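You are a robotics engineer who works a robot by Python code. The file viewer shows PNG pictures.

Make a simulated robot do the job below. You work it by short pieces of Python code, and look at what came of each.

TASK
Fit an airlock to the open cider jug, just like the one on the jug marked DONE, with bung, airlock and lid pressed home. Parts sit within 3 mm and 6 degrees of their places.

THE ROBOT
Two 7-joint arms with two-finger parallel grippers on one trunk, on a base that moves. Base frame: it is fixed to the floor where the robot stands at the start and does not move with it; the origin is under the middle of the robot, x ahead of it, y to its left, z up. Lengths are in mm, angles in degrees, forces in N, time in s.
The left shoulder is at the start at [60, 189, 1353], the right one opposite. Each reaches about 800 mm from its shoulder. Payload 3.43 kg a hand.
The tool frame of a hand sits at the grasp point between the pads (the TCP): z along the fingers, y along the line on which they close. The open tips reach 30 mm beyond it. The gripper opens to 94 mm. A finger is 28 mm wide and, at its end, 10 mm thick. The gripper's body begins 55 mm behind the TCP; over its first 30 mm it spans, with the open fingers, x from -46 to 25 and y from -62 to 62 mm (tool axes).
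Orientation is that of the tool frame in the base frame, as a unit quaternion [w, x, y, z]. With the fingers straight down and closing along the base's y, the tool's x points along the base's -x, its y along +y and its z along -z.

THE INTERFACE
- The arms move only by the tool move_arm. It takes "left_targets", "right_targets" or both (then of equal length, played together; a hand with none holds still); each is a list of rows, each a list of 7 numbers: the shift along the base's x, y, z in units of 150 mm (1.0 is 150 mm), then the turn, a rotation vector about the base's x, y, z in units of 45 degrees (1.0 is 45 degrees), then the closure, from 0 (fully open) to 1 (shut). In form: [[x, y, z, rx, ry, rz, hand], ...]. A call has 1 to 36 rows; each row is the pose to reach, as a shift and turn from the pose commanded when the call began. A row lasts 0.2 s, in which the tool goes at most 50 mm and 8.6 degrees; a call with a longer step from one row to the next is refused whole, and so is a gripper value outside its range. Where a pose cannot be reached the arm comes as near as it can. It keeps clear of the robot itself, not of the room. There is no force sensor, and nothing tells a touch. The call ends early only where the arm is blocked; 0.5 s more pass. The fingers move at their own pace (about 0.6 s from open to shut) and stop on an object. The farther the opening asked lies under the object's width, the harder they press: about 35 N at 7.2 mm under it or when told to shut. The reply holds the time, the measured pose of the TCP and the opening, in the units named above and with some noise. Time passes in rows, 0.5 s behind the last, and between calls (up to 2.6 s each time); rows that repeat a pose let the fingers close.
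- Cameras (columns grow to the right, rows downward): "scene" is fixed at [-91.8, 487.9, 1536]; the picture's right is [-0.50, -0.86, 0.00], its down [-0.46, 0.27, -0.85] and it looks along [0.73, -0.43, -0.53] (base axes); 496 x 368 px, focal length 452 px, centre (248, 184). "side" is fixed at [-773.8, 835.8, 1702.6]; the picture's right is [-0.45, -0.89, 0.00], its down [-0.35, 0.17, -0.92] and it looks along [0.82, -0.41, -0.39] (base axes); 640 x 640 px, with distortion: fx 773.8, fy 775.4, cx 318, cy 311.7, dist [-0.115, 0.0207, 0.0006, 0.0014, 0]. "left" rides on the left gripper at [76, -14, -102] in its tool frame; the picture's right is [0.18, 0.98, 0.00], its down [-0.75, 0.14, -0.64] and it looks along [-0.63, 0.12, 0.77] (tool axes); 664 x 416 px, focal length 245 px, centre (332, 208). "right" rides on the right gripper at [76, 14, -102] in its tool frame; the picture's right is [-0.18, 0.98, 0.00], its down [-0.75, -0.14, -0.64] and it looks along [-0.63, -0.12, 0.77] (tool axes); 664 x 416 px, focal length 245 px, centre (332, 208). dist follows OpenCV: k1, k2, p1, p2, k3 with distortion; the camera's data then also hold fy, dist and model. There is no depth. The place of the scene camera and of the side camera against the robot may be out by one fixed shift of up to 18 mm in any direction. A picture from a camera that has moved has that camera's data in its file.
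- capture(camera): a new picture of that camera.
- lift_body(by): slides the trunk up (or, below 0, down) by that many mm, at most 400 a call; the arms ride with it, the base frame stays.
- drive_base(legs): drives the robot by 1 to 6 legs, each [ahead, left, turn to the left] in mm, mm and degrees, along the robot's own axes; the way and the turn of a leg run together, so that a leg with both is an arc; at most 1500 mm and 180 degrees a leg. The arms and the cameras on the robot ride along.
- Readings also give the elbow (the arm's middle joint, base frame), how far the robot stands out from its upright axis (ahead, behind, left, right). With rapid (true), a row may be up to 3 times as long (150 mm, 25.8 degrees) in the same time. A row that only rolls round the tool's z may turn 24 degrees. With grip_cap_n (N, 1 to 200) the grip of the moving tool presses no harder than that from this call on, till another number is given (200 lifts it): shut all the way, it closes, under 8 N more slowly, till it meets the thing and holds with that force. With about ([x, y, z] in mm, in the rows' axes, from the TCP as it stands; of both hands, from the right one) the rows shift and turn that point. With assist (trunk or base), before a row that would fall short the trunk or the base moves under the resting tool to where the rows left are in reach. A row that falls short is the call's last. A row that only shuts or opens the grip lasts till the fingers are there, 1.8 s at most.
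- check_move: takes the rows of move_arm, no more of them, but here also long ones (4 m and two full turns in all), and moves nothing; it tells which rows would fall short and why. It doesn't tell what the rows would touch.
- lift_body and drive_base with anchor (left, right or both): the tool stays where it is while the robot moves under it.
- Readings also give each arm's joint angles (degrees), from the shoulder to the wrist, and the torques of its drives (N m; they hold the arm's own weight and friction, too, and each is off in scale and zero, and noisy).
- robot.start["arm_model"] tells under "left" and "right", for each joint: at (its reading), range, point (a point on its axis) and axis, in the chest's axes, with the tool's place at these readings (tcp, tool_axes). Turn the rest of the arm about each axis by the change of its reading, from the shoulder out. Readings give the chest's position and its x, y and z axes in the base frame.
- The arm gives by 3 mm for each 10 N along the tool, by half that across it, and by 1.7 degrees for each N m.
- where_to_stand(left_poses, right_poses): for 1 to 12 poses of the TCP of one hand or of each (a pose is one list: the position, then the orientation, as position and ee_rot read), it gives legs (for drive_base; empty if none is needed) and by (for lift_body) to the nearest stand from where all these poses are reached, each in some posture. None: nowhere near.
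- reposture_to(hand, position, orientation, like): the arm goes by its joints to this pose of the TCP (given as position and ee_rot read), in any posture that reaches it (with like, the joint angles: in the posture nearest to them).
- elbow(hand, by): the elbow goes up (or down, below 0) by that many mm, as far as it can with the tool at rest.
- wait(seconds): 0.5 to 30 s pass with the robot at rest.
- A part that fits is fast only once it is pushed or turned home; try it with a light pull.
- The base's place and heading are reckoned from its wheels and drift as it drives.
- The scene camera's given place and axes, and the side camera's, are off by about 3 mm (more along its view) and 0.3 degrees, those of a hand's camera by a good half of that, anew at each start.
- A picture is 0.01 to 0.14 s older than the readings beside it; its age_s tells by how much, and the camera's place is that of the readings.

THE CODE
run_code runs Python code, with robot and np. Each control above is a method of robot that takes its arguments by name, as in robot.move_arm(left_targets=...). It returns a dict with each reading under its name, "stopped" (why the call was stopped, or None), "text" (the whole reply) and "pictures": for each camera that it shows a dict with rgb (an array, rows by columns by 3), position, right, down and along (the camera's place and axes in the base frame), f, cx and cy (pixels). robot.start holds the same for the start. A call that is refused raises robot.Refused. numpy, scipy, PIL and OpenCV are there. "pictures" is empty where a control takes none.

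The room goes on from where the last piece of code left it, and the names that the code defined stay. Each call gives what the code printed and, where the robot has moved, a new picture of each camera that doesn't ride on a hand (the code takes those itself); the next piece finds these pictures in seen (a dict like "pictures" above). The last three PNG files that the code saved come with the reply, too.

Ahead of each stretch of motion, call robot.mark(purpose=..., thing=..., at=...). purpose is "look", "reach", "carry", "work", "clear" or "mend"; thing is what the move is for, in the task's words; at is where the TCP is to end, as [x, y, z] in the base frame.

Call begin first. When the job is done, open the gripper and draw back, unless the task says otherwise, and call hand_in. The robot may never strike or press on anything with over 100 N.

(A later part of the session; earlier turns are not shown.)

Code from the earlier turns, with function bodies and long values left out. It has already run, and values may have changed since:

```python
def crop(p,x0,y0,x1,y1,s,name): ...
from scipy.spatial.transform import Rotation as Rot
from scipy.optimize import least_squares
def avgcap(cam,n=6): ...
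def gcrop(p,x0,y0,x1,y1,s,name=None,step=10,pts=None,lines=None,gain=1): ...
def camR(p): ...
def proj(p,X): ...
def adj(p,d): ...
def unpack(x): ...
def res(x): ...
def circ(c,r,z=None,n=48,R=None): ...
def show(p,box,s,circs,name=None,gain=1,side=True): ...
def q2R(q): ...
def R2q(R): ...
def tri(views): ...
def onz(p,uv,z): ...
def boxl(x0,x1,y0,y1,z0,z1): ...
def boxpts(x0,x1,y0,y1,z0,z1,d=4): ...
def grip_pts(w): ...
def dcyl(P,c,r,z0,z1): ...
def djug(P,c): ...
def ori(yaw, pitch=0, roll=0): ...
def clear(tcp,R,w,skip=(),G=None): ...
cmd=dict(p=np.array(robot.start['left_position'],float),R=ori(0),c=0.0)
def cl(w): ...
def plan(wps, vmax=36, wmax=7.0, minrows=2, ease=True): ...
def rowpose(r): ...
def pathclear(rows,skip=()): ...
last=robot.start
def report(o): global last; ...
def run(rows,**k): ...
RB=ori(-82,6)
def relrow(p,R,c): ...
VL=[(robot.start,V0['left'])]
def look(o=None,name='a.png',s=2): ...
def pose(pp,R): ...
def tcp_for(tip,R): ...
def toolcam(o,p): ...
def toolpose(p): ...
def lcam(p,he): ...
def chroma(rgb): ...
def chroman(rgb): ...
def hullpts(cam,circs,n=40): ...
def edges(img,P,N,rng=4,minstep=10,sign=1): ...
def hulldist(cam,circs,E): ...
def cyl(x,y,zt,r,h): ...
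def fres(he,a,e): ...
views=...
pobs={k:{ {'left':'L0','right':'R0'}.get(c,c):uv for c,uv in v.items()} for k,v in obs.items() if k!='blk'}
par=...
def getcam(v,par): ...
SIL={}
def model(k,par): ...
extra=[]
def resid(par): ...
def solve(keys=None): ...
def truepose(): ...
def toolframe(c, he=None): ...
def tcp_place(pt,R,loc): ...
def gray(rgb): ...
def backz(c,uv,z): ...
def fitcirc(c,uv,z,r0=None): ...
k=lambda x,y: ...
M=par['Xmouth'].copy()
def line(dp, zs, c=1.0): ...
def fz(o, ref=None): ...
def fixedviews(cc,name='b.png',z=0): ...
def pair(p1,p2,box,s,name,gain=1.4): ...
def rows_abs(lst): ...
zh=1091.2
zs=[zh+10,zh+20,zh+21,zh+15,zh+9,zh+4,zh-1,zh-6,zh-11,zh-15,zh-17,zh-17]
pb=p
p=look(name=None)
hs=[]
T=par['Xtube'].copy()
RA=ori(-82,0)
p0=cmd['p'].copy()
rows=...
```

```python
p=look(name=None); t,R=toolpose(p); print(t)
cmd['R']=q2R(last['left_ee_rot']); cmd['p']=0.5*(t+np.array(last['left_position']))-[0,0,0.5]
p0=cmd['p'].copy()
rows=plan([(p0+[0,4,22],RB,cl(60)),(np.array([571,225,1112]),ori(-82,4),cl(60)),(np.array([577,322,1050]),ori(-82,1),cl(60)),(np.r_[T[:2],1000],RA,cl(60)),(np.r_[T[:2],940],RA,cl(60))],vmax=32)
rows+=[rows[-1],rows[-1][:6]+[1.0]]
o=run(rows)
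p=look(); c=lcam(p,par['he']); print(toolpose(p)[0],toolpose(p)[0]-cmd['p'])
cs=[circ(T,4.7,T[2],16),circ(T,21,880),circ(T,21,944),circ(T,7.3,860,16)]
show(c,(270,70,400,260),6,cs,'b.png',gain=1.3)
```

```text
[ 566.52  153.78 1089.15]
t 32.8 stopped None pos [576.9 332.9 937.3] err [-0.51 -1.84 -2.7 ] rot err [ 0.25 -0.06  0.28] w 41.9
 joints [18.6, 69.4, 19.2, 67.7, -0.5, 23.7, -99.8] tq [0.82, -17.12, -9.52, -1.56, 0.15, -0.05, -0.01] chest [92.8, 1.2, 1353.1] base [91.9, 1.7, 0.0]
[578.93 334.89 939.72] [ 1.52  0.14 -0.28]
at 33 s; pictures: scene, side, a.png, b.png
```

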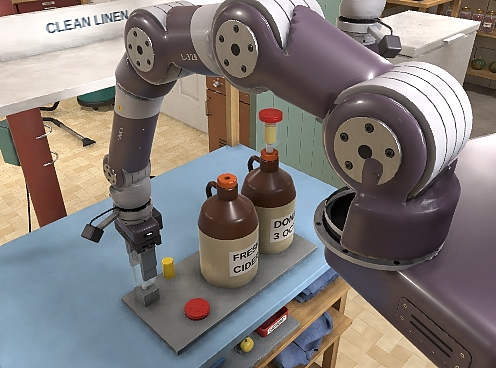

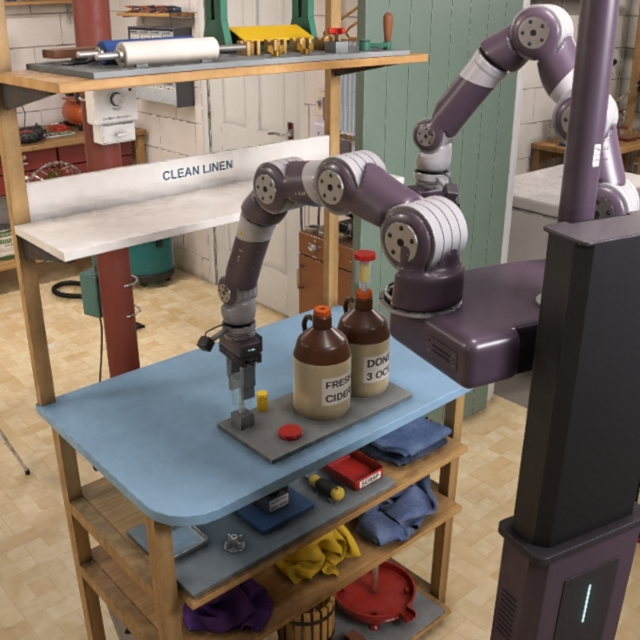

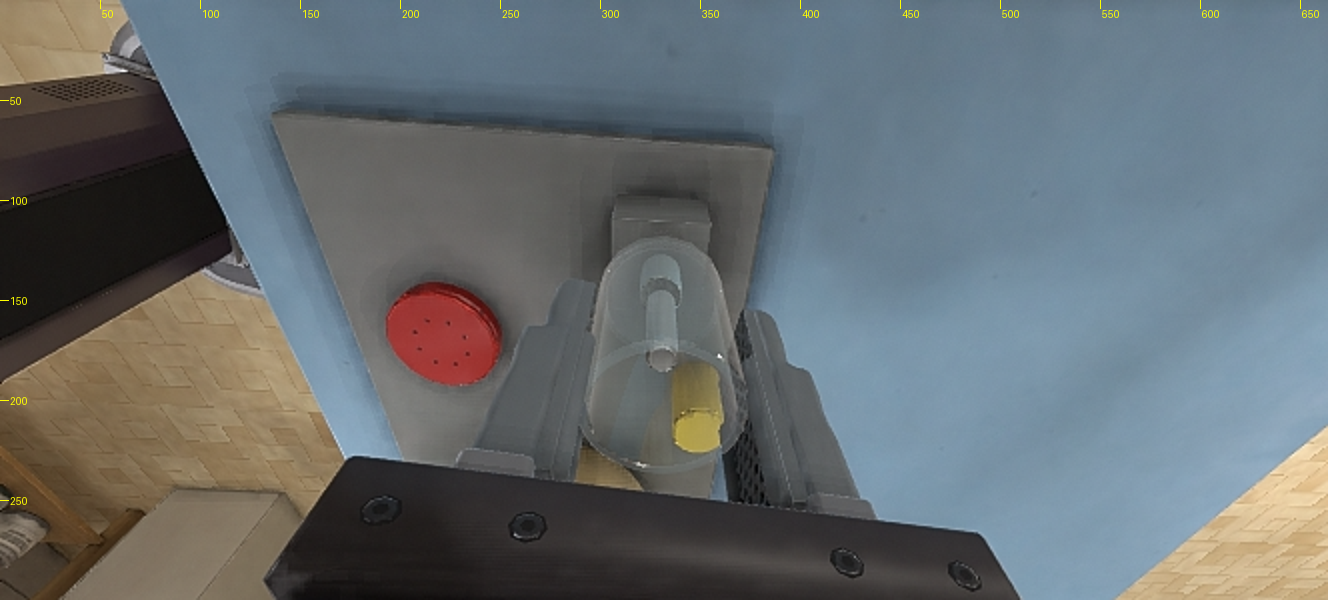

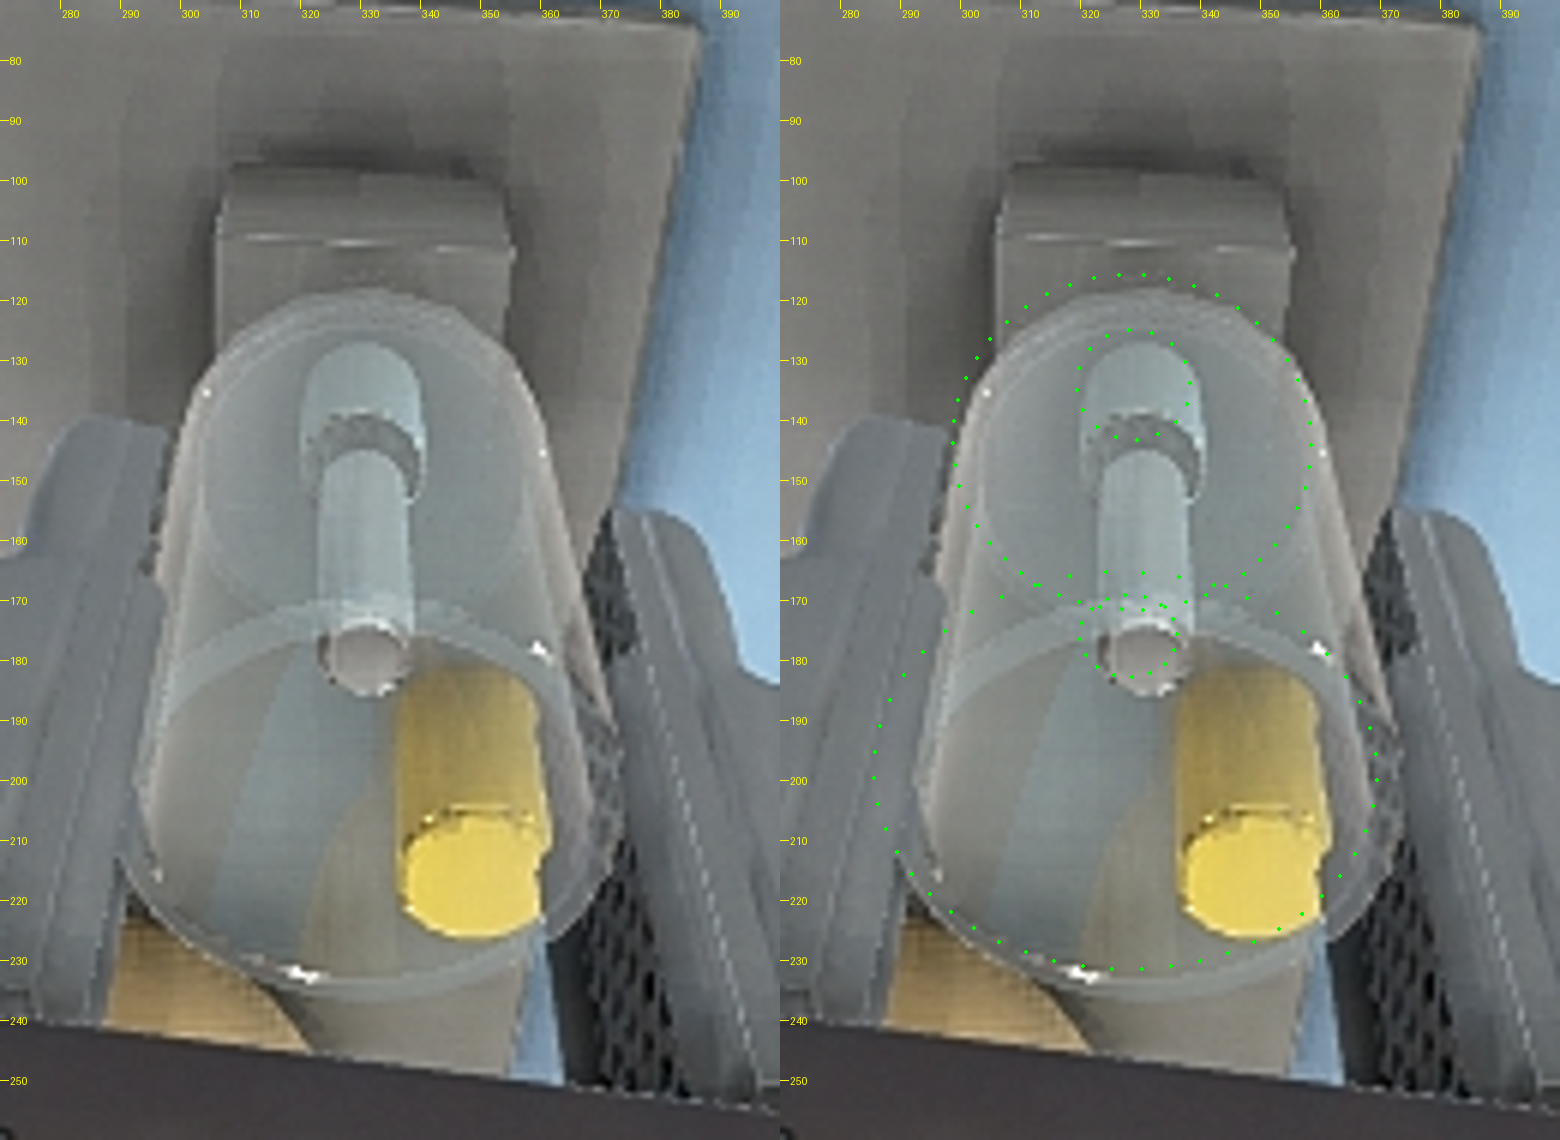

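```python
views['L6']=p; par['nL6']=np.zeros(6)
def resid(par):
    C={v:getcam(v,par) for v in views}
    r=[fres(par['he'],*par['fin'])/.7,par['he'][:3]/1.7,par['he'][3:]/.18,(par['fin']-[13,0])/[1.5,.5],par['hr'][:3]/1.7,par['hr'][3:]/.18,par['sh']/10,par['drv']/[3,3,.3]]
    for c in('scene','side'): r+=[par['c_'+c][:3]/3,par['c_'+c][3:]/.25]
    for v in views:
        if v[0] in 'LR': r+=[par['n'+v][:3]/.8,par['n'+v][3:]/.06]
    for k,ob in pobs.items():
        for v,uv in ob.items(): r.append((proj(C[v],par['X'+k])[0]-uv)/.5)
    r.append([(par['XA'][2]-par['XB'][2])/.5,(par['XA'][2]-par['XC'][2])/.5])
    for (k,v),E in SIL.items(): r.append(hulldist(C[v],model(k,par),E)/.8)
    for f in extra: r.append(f(par,C))
    return np.concatenate(r)
pobs['float']['L6']=(348.3,216.0); pobs['float']['L4']=(428.2,200.5)
for it in range(2):
    c=getcam('L6',par); Pp,N=hullpts(c,model('lid',par),32); SIL['lid','L6']=edges(chroma(p['rgb']),Pp,N,4)
    s=solve(['nL6'])
s=solve()
for k in ['he','nL6','nL5','nL4','nL3','Xbung','Xlid','Xtube','Xfloat','Xmouth','d_lid','d_float']: print(k,par[k])
c6=getcam('L6',par); t6,R6=toolframe(c6); print(t6)
gcrop(p,130,45,400,240,5,'a.png',10,gain=1.3,pts=np.vstack([proj(c6,np.vstack(model(k,par))) for k in('lid','float')]+[proj(c6,par['XA']),proj(c6,par['XB'])]))
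T=par['Xtube'].copy()
k=lambda x,y:(270+x/6,70+y/6)
rim=[k(340,598),k(250,612),k(180,662),k(450,610),k(540,648),k(600,715),k(622,790),k(600,875),k(545,945),k(460,988),k(385,998),k(290,990),k(200,950),k(140,895)]
for z in (943,944,945,946): print(z,fitcirc(c6,rim,z))
bot=[k(370,289),k(300,298),k(240,330),k(197,378),k(440,302),k(500,345),k(535,400)]
for z in (878,880,882): print(z,fitcirc(c6,bot,z,21.1))
print(backz(c6,k(366,659),T[2]))
```

```text
he [ 0.16  0.37  1.09 -0.01  0.16 -0.15]
nL6 [-0.18 -0.08  0.15  0.    0.   -0.  ]
nL5 [ 0.2  -0.01  0.04 -0.   -0.    0.  ]
nL4 [-0.61 -0.85 -0.04 -0.01  0.   -0.  ]
nL3 [ 0.72  0.29  0.13  0.   -0.01  0.02]
Xbung [565.35 257.11 859.98]
Xlid [495.64 261.08 842.58]
Xtube [577.45 334.76 919.73]
Xfloat [617.72 272.18 873.29]
Xmouth [ 567.91  149.35 1055.  ]
d_lid [24.66  9.93]
d_float [12.11 39.91]
[578.74 334.81 939.86]
943 (array([580.12, 331.44,  22.14]), np.float64(0.2291567734046194))
944 (array([579.86, 332.21,  21.92]), np.float64(0.22680735304858024))
945 (array([579.59, 332.99,  21.69]), np.float64(0.22445813052302527))
946 (array([579.33, 333.77,  21.47]), np.float64(0.22210911221597357))
878 (array([579.1, 333.2,  15. ]), np.float64(0.32361895095758925))
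880 (array([578.86, 333.81,  15.  ]), np.float64(0.2564718885107078))
882 (array([578.61, 334.41,  15.  ]), np.float64(0.19243590248944234))
[[579.65 332.74 919.73]]
at 33 s; pictures: a.png
```

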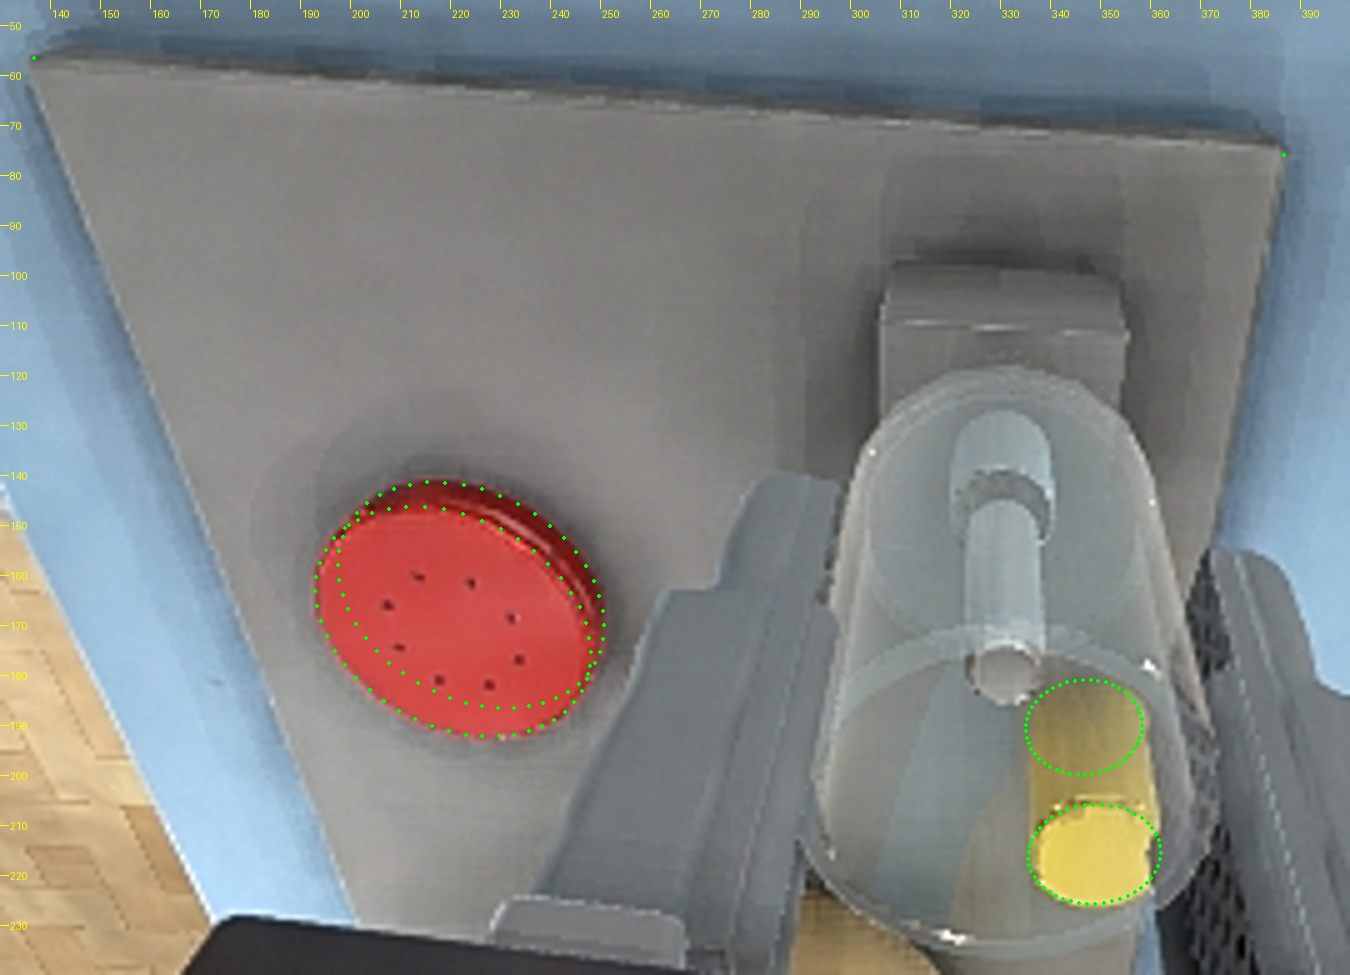

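```python
p0=cmd['p'].copy(); HB=np.array([568.3,149.2,1069.3])
H=np.array([HB[0]-1.5,HB[1]+1.0,1205])
rows=plan([(p0+[-0.7,0,45],RA,1),(p0+[-1,-8,130],RA,1),(np.array([573,265,1170]),RA,1),(np.array([569,195,1204]),RA,1),(H,RA,1)],vmax=34)
for r_ in rows:
    pp,RR=rowpose(r_); bb=pp+[0,0,-108]; print(pp.round(),clear(pp,RR,42,('bung','cup'))[0],djug(circ(bb,7),M).min().round())
print(robot.check_move(left_targets=[[float(v) for v in r_] for r_ in rows])['text'])
robot.mark(purpose='carry',thing='airlock',at=[567,150,1149])
o=run(rows+[rows[-1]])
p=look(); c=lcam(p,par['he']); print(toolpose(p)[0],toolpose(p)[0]-cmd['p'])
pair(views['L6'],p,(280,75,385,245),7,'b.png',gain=1.2)
sc,sd=fixedviews([],'c.png',z=0)
```

```text
[577. 335. 951.] (59.5, 'wrist', 'shelf') 117.0
[577. 335. 979.] (51.0, 'wrist', 'shelf') 117.0
[ 577.  334. 1012.] (51.3, 'wrist', 'shelf') 116.0
[ 577.  330. 1045.] (52.2, 'wrist', 'shelf') 113.0
[ 576.  325. 1077.] (53.8, 'wrist', 'shelf') 108.0
[ 576.  314. 1108.] (53.8, 'body', 'shelf') 101.0
[ 575.  296. 1136.] (53.0, 'body', 'shelf') 93.0
[ 574.  275. 1161.] (59.7, 'body', 'shelf') 86.0
[ 572.  250. 1182.] (67.7, 'body', 'shelf') 67.0
[ 570.  221. 1198.] (76.8, 'body', 'shelf') 53.0
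[ 569.  190. 1204.] (86.8, 'body', 'shelf') 42.0
[ 567.  162. 1205.] (95.5, 'body', 'shelf') 41.0
[ 567.  150. 1205.] (99.0, 'body', 'shelf') 41.0
every row is in reach
t 35.9 stopped None pos [ 566.7  148.  1203.8] err [-0.1 -2.2 -1.2] rot err [0.08 0.09 0.19] w 41.9
 joints [-5.7, 27.2, 16.4, 93.7, -0.2, 42.7, -75.9] tq [1.51, -13.12, -9.22, -2.67, 0.08, -0.01, -0.03] chest [92.5, -0.7, 1352.9] base [91.9, 1.7, 0.0]
[ 567.9   149.48 1205.36] [ 1.1  -0.72  0.36]
at 36 s; pictures: scene, side, a.png, b.png, c.png
```

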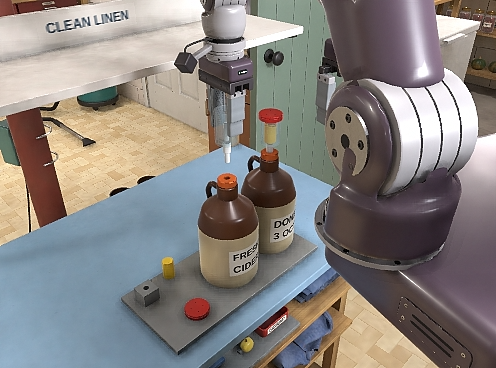

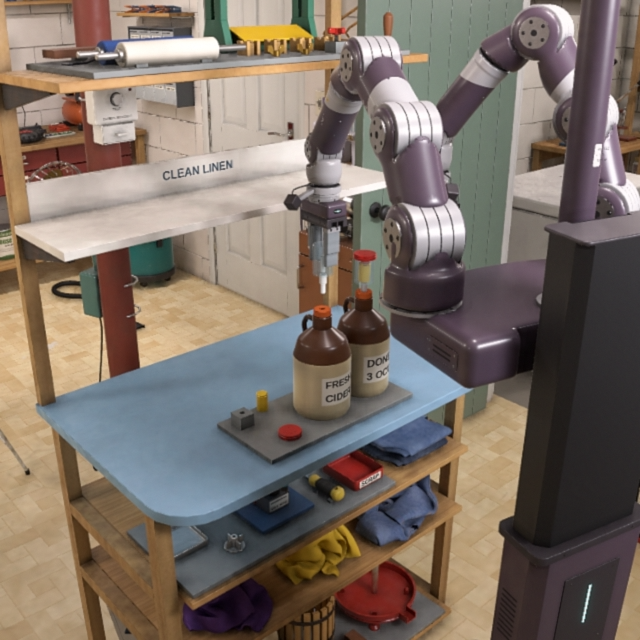

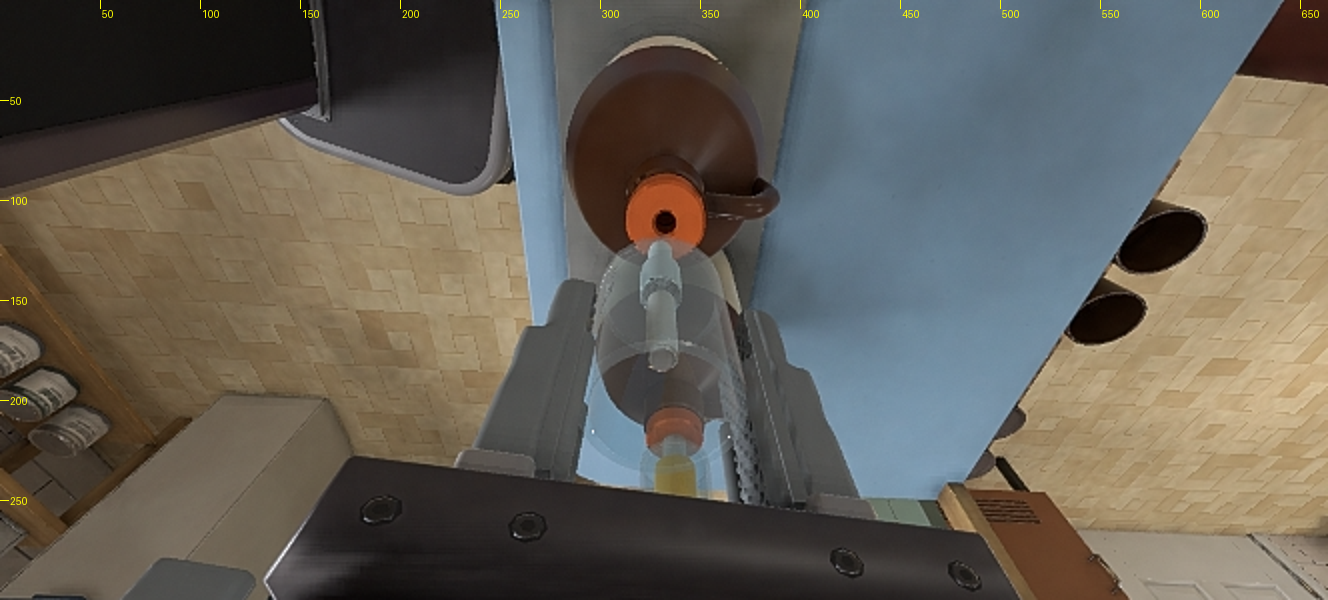

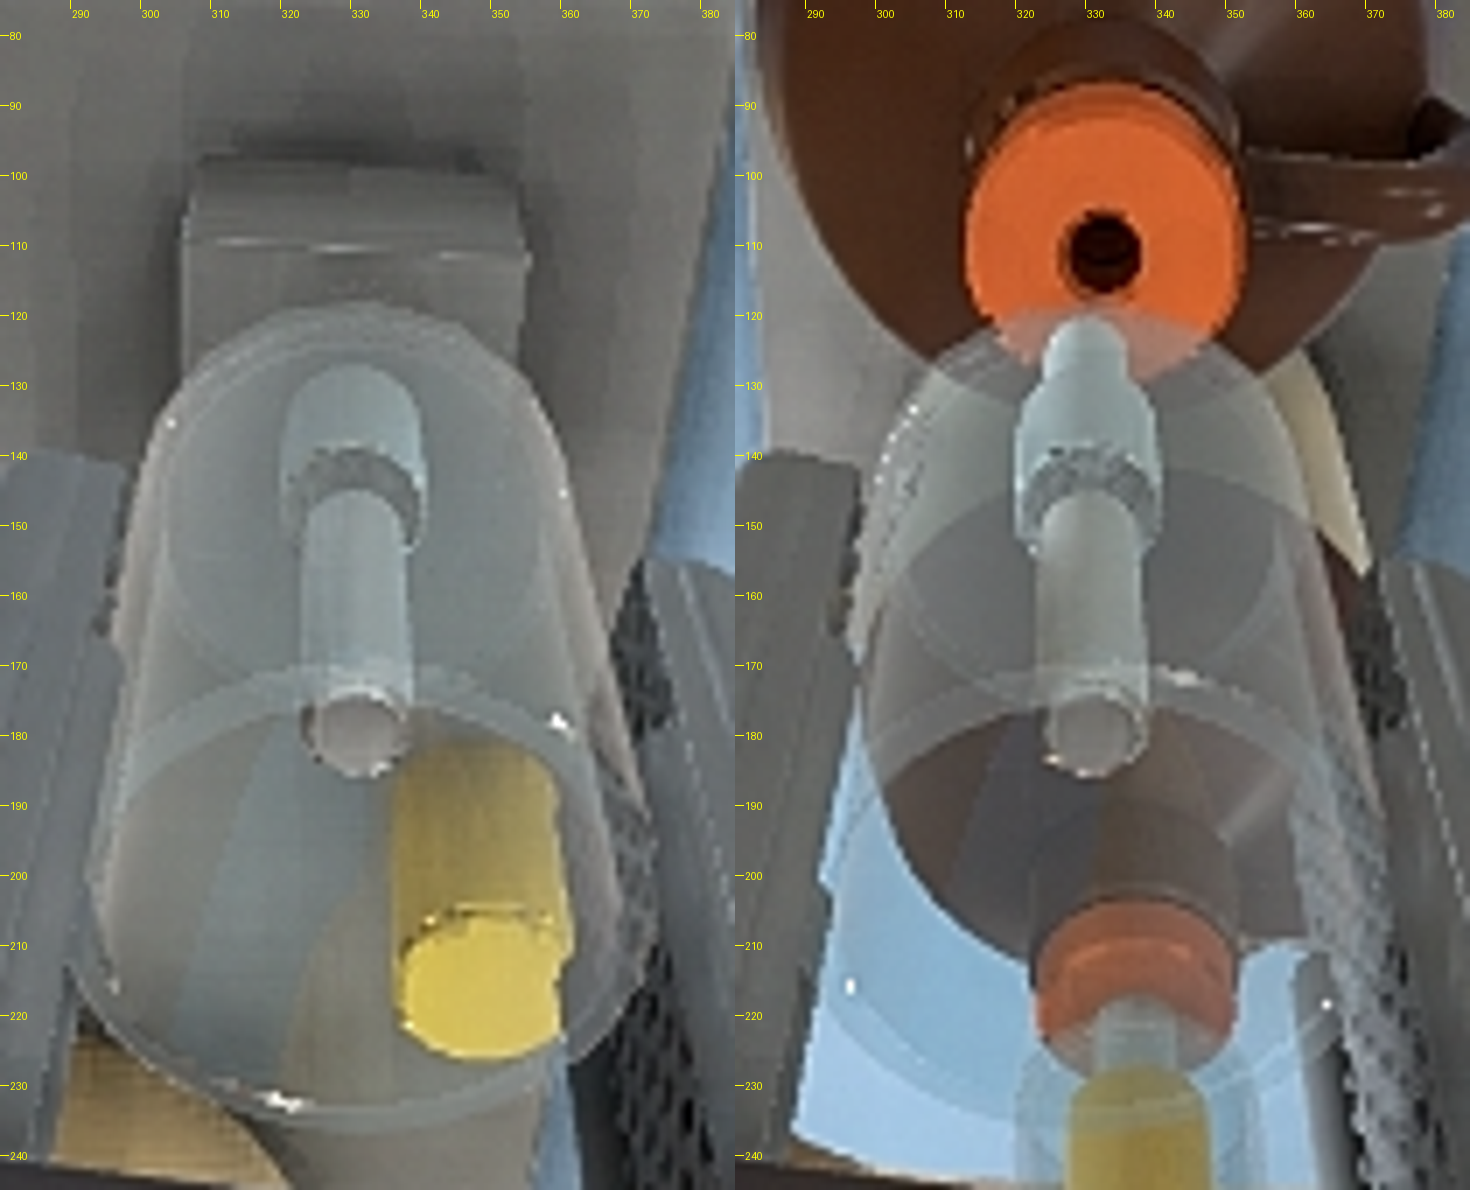

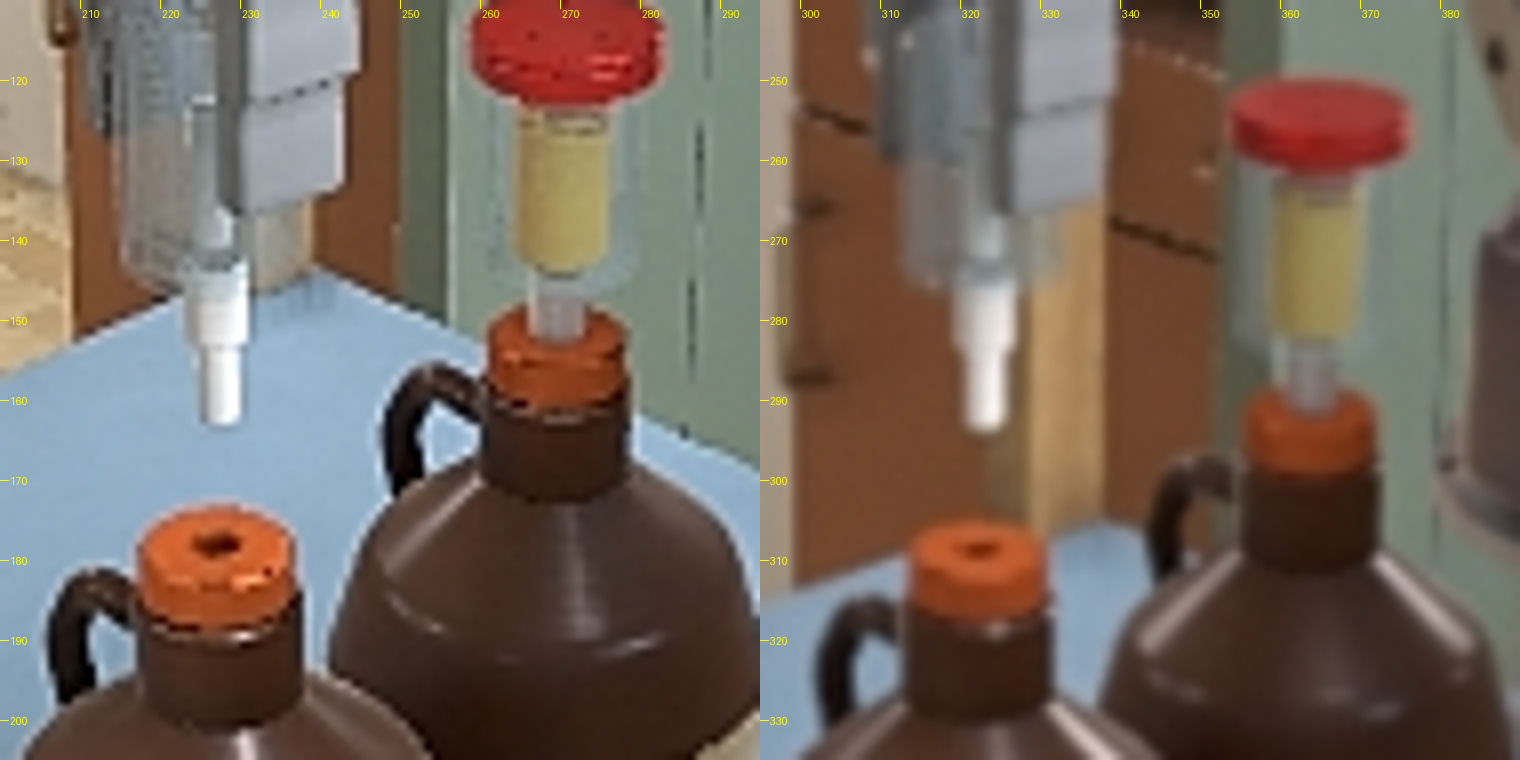

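```python
views['L7']=p; par['nL7']=np.zeros(6)
pobs['hole']=dict(L7=(332.4,111.3),scene=(227.0,177.9),side=(322.4,308.7)); par['Xhole']=HB.copy()
extra.append(lambda par,C:(par['Xhole'][:2]-par['Xmouth'][:2])/.6)
s=solve(); print(par['Xhole'],par['Xmouth'],par['nL7'])
c7=getcam('L7',par); t7,R7=toolframe(c7); print(t7)
sc=dict(getcam('scene',par),rgb=sc['rgb']); sd=dict(getcam('side',par),rgb=sd['rgb'])
def rowcentre(img,v,u0,u1):
    g=img[v,u0:u1].astype(float); 
    lo,hi=g[:2].mean(),g[-2:].mean(); m=np.median(np.sort(g)[-3:])
    x=np.arange(u0,u1)+.5; i=np.argmax(g)
    xl=np.interp((lo+m)/2,np.maximum.accumulate(g[:i+1]),x[:i+1]); xr=np.interp((hi+m)/2,np.maximum.accumulate(g[i:][::-1]),x[i:][::-1])
    return round((xl+xr)/2,2),round(xr-xl,2)
print([(v,rowcentre(sc['rgb'][...,0],v,221,235)) for v in range(148,163,2)])
print([(v,rowcentre(sd['rgb'][...,2],v,316,331)) for v in range(278,294,2)])
print('bung',[(v,rowcentre(chroma(sc['rgb']),v,212,241)) for v in (177,178,179,180)],[(v,rowcentre(sd['rgb'][...,0].astype(float)-sd['rgb'][...,2],v,309,335)) for v in (308,309,310)])
# airlock model in view 7: axis through the tip, two tilts
def amodel(x):
    R=Rot.from_rotvec(np.radians([x[3],x[4],0])).as_matrix(); return lambda h,r,n=24: circ(x[:3]+R@[0,0,h],r,None,n,R)
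x=np.array([t7[0]+.3,t7[1]-.5,1103.,0,0]); A=amodel(x)
cs=[A(0,4.7,12),A(22,7.3,12),A(42,21.1),A(106.5,21.1),A(81,4.7,12),circ(par['Xhole'],6.3,n=12),circ(par['Xhole']-[0,0,1.5],18.6)]
show(c7,(285,80,380,245),7,cs,'a.png')
show(sc,(208,105,248,195),13,cs,'b.png'); show(sd,(303,240,343,325),13,cs,'c.png')
```

```text
[ 568.4   149.16 1069.72] [ 568.23  149.27 1054.86] [-0.47 -0.02 -0.04 -0.    0.01 -0.  ]
[ 567.41  149.45 1205.32]
[(148, (np.float64(228.66), np.float64(4.81))), (150, (np.float64(228.48), np.float64(5.15))), (152, (np.float64(228.15), np.float64(5.41))), (154, (np.float64(228.04), np.float64(3.95))), (156, (np.float64(228.17), np.float64(3.68))), (158, (np.float64(228.34), np.float64(3.39))), (160, (np.float64(228.34), np.float64(3.42))), (162, (np.float64(228.15), np.float64(3.16)))]
[(278, (np.float64(323.48), np.float64(6.41))), (280, (np.float64(323.54), np.float64(6.3))), (282, (np.float64(323.49), np.float64(6.24))), (284, (np.float64(323.3), np.float64(4.67))), (286, (np.float64(323.3), np.float64(4.24))), (288, (np.float64(323.31), np.float64(4.27))), (290, (np.float64(323.33), np.float64(4.28))), (292, (np.float64(323.19), np.float64(4.0)))]
bung [(177, (np.float64(227.15), np.float64(18.21))), (178, (np.float64(227.08), np.float64(18.79))), (179, (np.float64(227.07), np.float64(18.96))), (180, (np.float64(227.14), np.float64(18.82)))] [(308, (np.float64(322.57), np.float64(16.35))), (309, (np.float64(322.54), np.float64(16.44))), (310, (np.float64(322.48), np.float64(16.52)))]
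at 36 s; pictures: a.png, b.png, c.png
```

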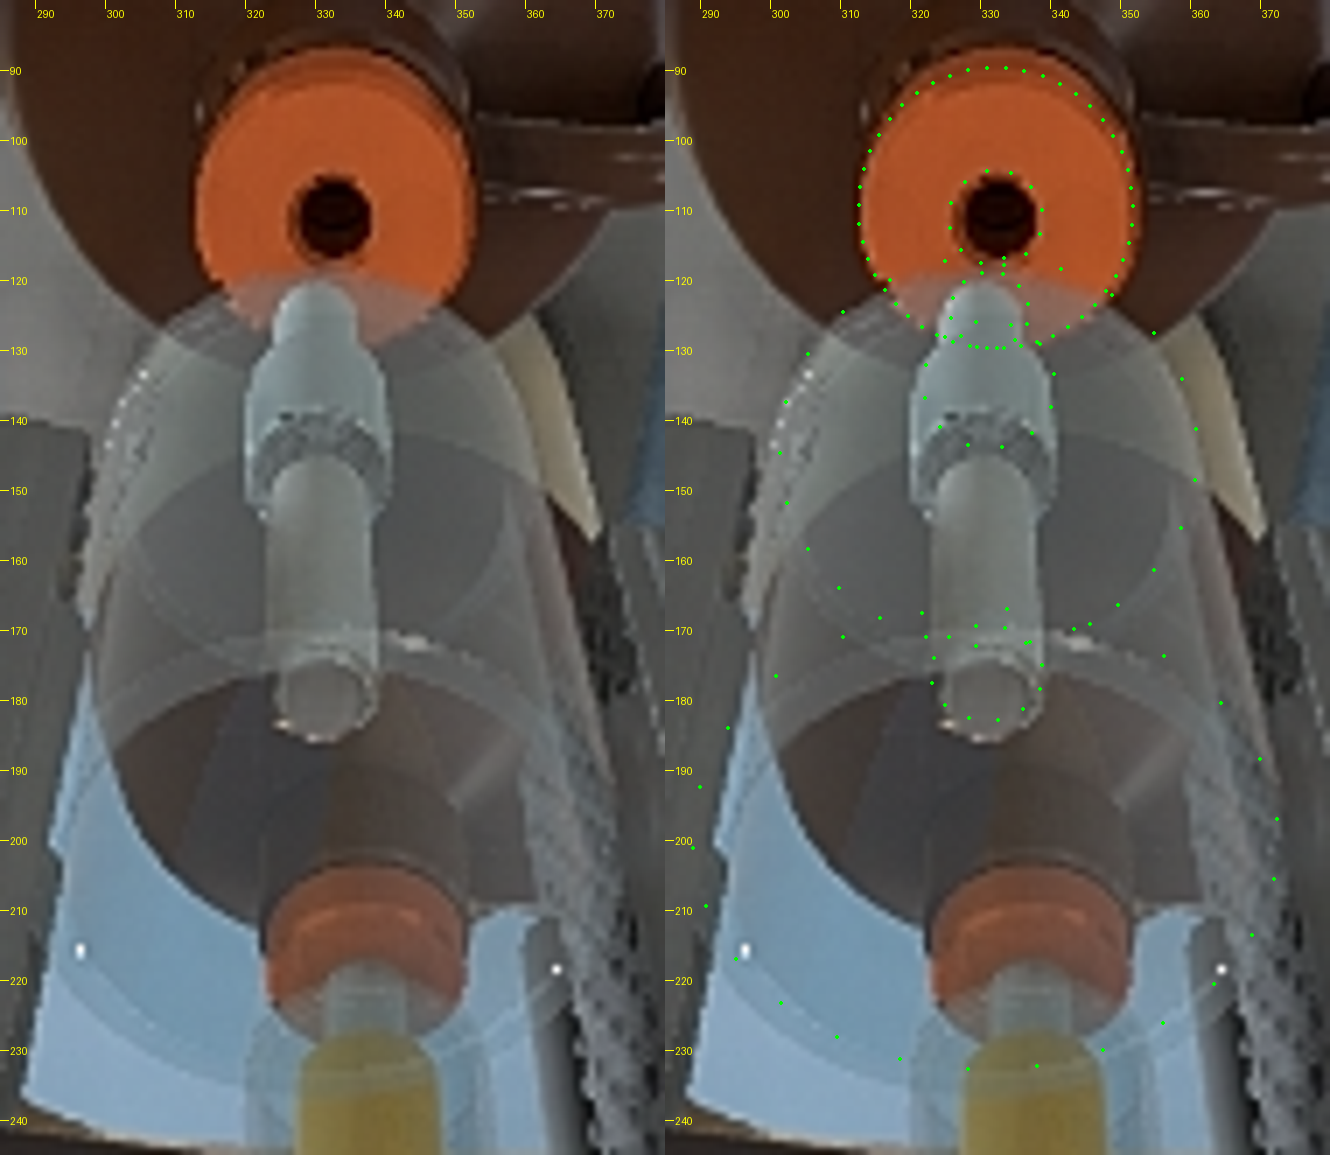

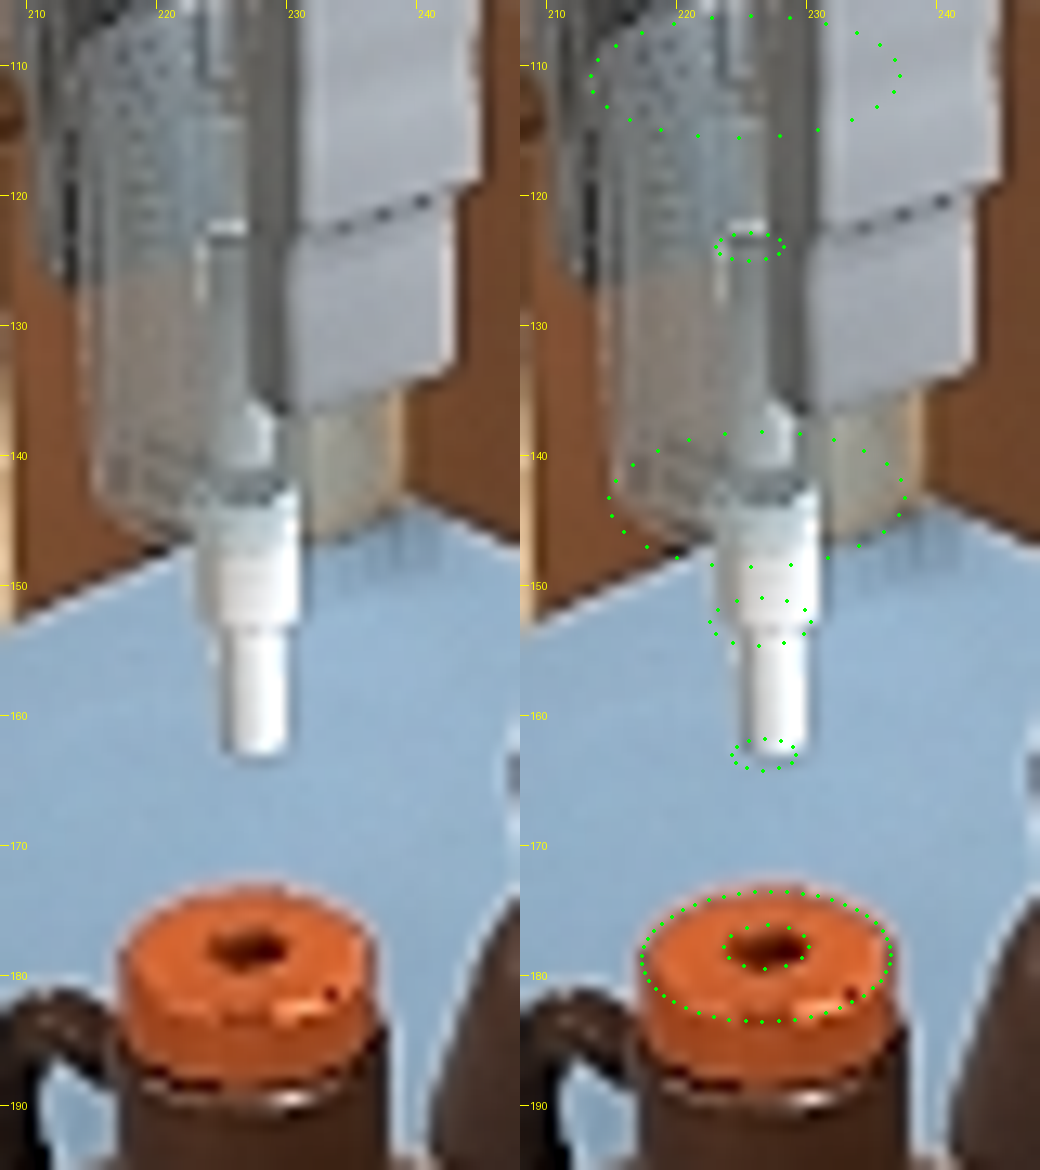

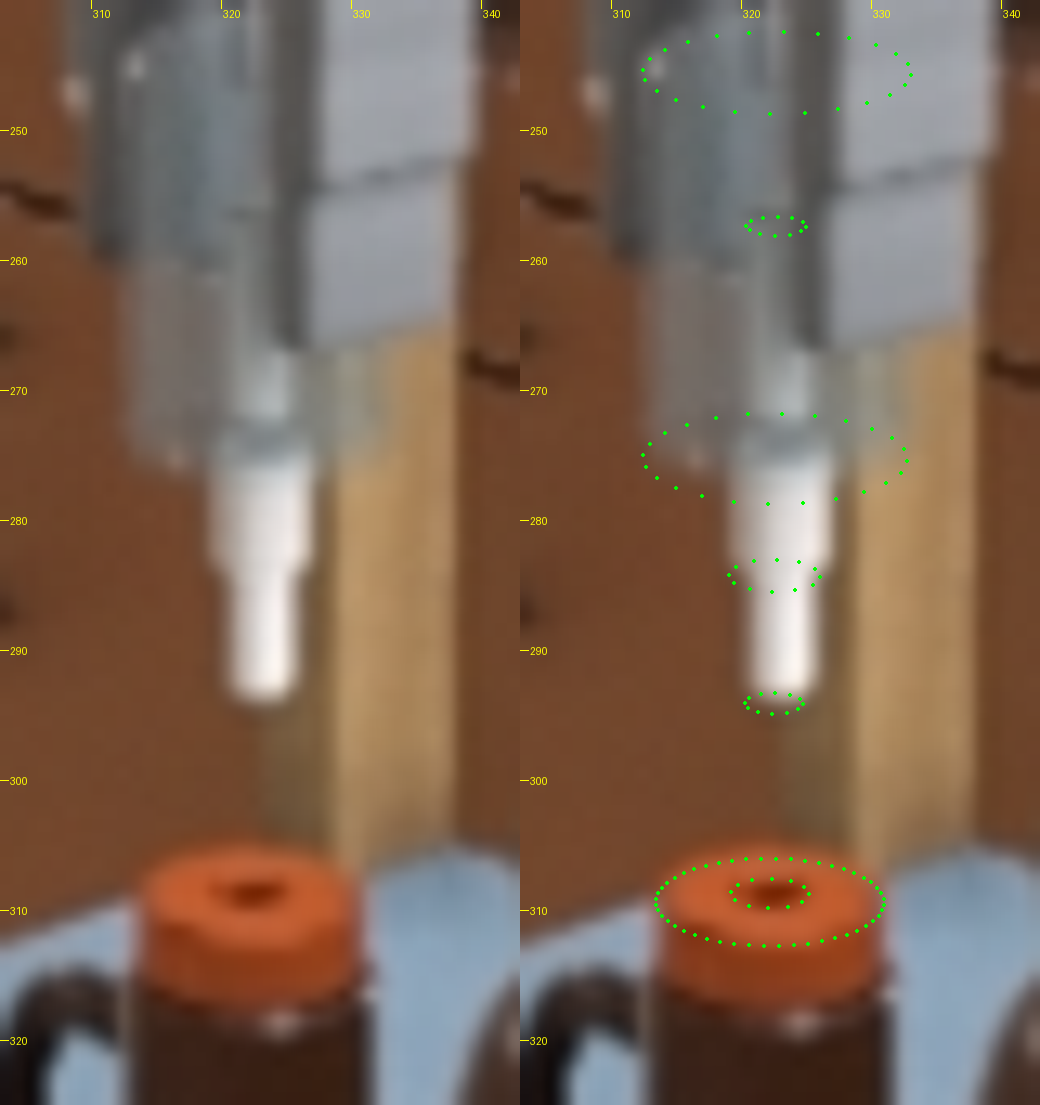

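```python
def axpt(x,h): return x[:3]+Rot.from_rotvec(np.radians([x[3],x[4],0])).as_matrix()@[0,0,h]
def ares(x):
    A=amodel(x); hs,ht,hr,rr=x[5:9]; r=[]
    r+=list((proj(sc,axpt(x,0))[0]-(227.5,162.0))/[.25,.4]); r+=list((proj(sd,axpt(x,0))[0]-(323.1,293.2))/[.25,.4])
    r+=list((proj(sc,axpt(x,hs))[0]-(226.9,151.7))/[.25,.4]); r+=list((proj(sd,axpt(x,hs))[0]-(323.0,283.0))/[.25,.4])
    r+=list((proj(sc,axpt(x,ht))[0]-(225.8,122.7))/[.5,.4])
    r+=list((proj(c7,axpt(x,ht))[0]-(331.0,179.8))/.3)
    uv=proj(c7,A(1,4.8,72)); r+=[(uv[:,1].min()-120.2)/.5,(proj(c7,axpt(x,0))[0,0]-329.9)/.3]
    uv=proj(c7,A(hs,7.3,72)); r+=[(uv[:,1].min()-126.8)/.5,(proj(c7,axpt(x,hs))[0,0]-330.0)/.3]
    r+=list(hulldist(c7,[A(hr,rr,96)],np.array(rim))/.7)
    r+=[(rr-21.15)/.2,x[3]/2,x[4]/1]
    return np.array(r)
sa_=least_squares(ares,np.r_[t7[:2],1105,0,0,22,81,106.5,21.1]); xa=sa_.x; print(xa,sa_.fun.round(1))
print('tip-hole',xa[:3]-par['Xhole'],'tip-tcp',xa[:3]-t7,'rim-tcp',axpt(xa,xa[7])-t7)
A=amodel(xa)
cs=[A(0,4.7,12),A(xa[5],7.3,12),A(xa[5]+20,21.1),A(xa[7],21.1),A(xa[6],4.7,12),circ(par['Xhole'],6.3,n=12)]
show(c7,(285,80,380,245),7,cs,'a.png')
```

```text
[ 566.62  148.33 1105.3    -0.43    0.66   22.16   82.35  106.98   21.23] [-0.7  0.4 -0.3  0.  -0.   0.2 -0.2  0.7 -0.2 -1.3 -0.9 -0.5  0.5 -0.   1.   0.2  0.1  1.7 -0.3 -0.6  0.1 -0.3 -0.3 -0.6  0.7  0.9  0.   0.  -0.4
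  0.   0.4 -0.2  0.7]
tip-hole [-1.78 -0.83 35.58] tip-tcp [  -0.8    -1.13 -100.01] rim-tcp [ 0.43 -0.32  6.96]
at 36 s; pictures: a.png
```

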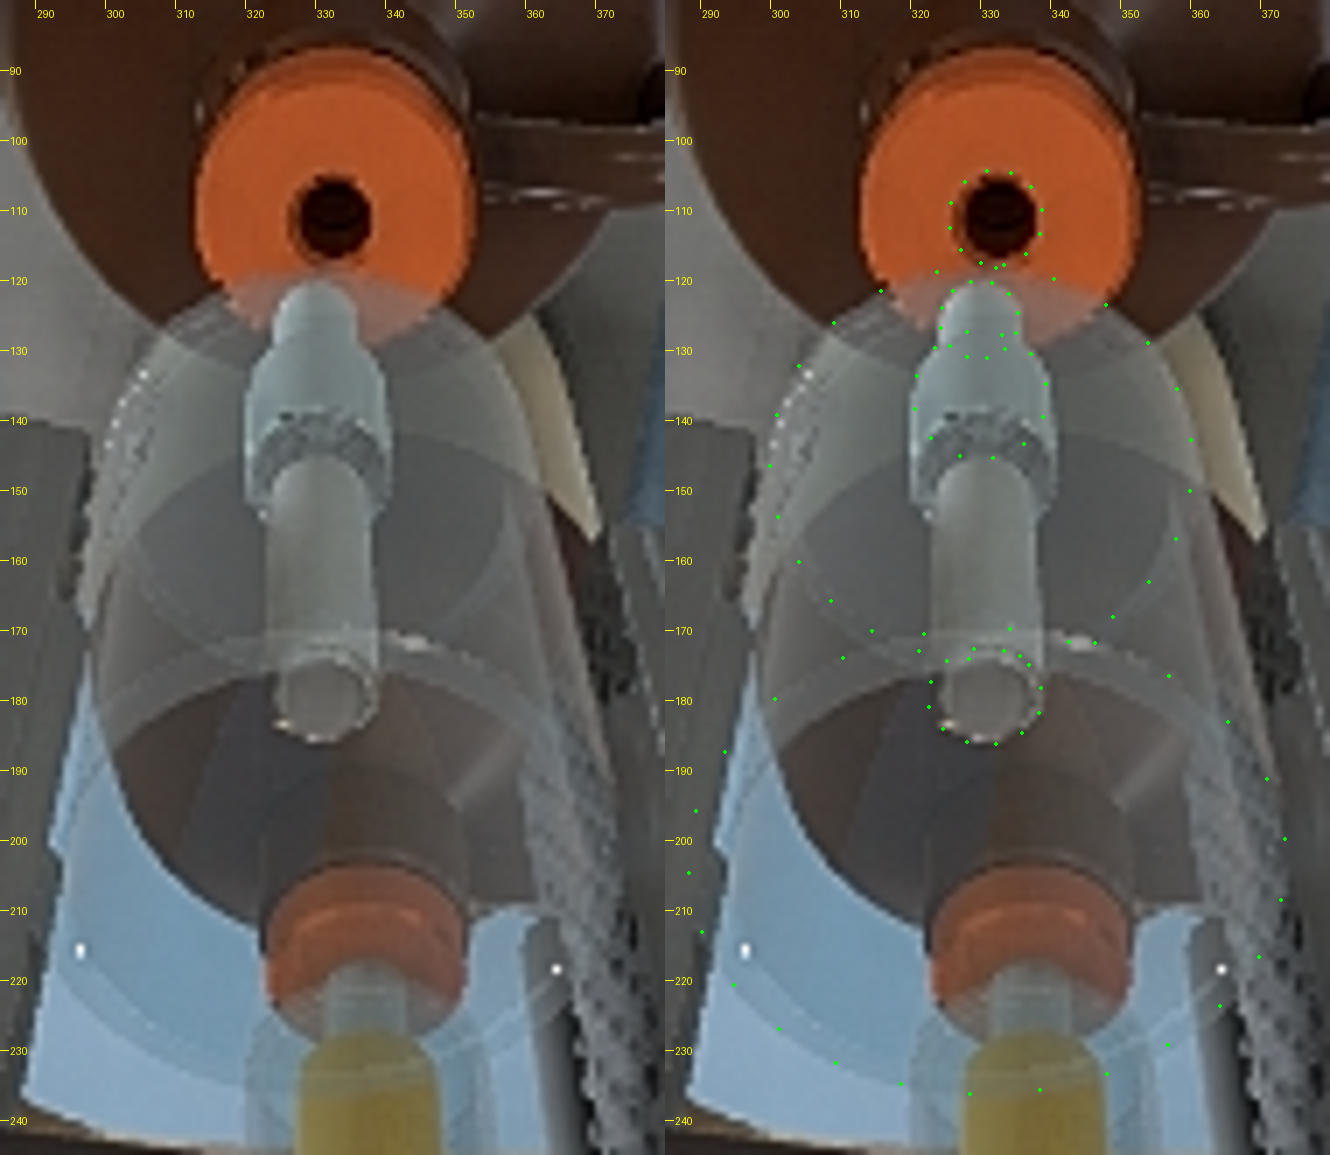

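```python
robot.mark(purpose='work',thing='airlock',at=[567.7,150.7,1147])
zh=cmd['p'][2]-57.8
Pn=cmd['p']+[0.85,0.5,0]; Rn=Rot.from_rotvec(np.radians([0.3,-0.5,0])).as_matrix()@cmd['R']
def zr(zs,c=1.0): return rows_abs([(np.r_[Pn[:2],z],Rn,c) for z in zs])
o=run(zr([zh+49,zh+37,zh+29,zh+25,zh+21,zh+17,zh+13]))
ez=o['left_position'][2]-cmd['p'][2]
p=look(name=None); p8=p
if ez<4 and o['left_joint torques'][1]<-11:
    o=run(zr([zh+8,zh+3,zh-2,zh-7,zh-11,zh-14,zh-14]))
    p=look(name=None)
print(toolpose(p)[0],toolpose(p)[0]-cmd['p'],zh)
pair(p8,p,(280,85,385,245),7,'a.png',gain=1.2)
sc,sd=fixedviews([],'b.png',z=0)
```

```text
t 37.7 stopped None pos [ 569.8  149.7 1161.3] err [ 2.15 -1.    1.1 ] rot err [-0.12  0.19  0.19] w 41.9
 joints [-5.7, 31.3, 19.1, 92.7, -0.4, 36.5, -75.8] tq [1.94, -13.53, -10.17, -3.01, -0.04, -0.25, 0.01] chest [92.6, -0.9, 1352.9] base [91.9, 1.7, 0.0]
t 39.2 stopped None pos [ 568.6  148.6 1145.7] err [ 0.95 -2.1  12.5 ] rot err [ 0.07 -0.12  0.19] w 41.9
 joints [-5.6, 33.5, 20.0, 91.7, -0.5, 34.3, -75.7] tq [1.13, -2.06, -1.15, 1.77, 0.06, -0.83, -0.03] chest [89.6, -0.5, 1353.1] base [91.9, 1.7, 0.0]
[ 568.22  148.53 1145.71] [ 0.57 -2.17 12.51] 1147.2000000000003
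at 39 s; pictures: scene, side, a.png, b.png
```

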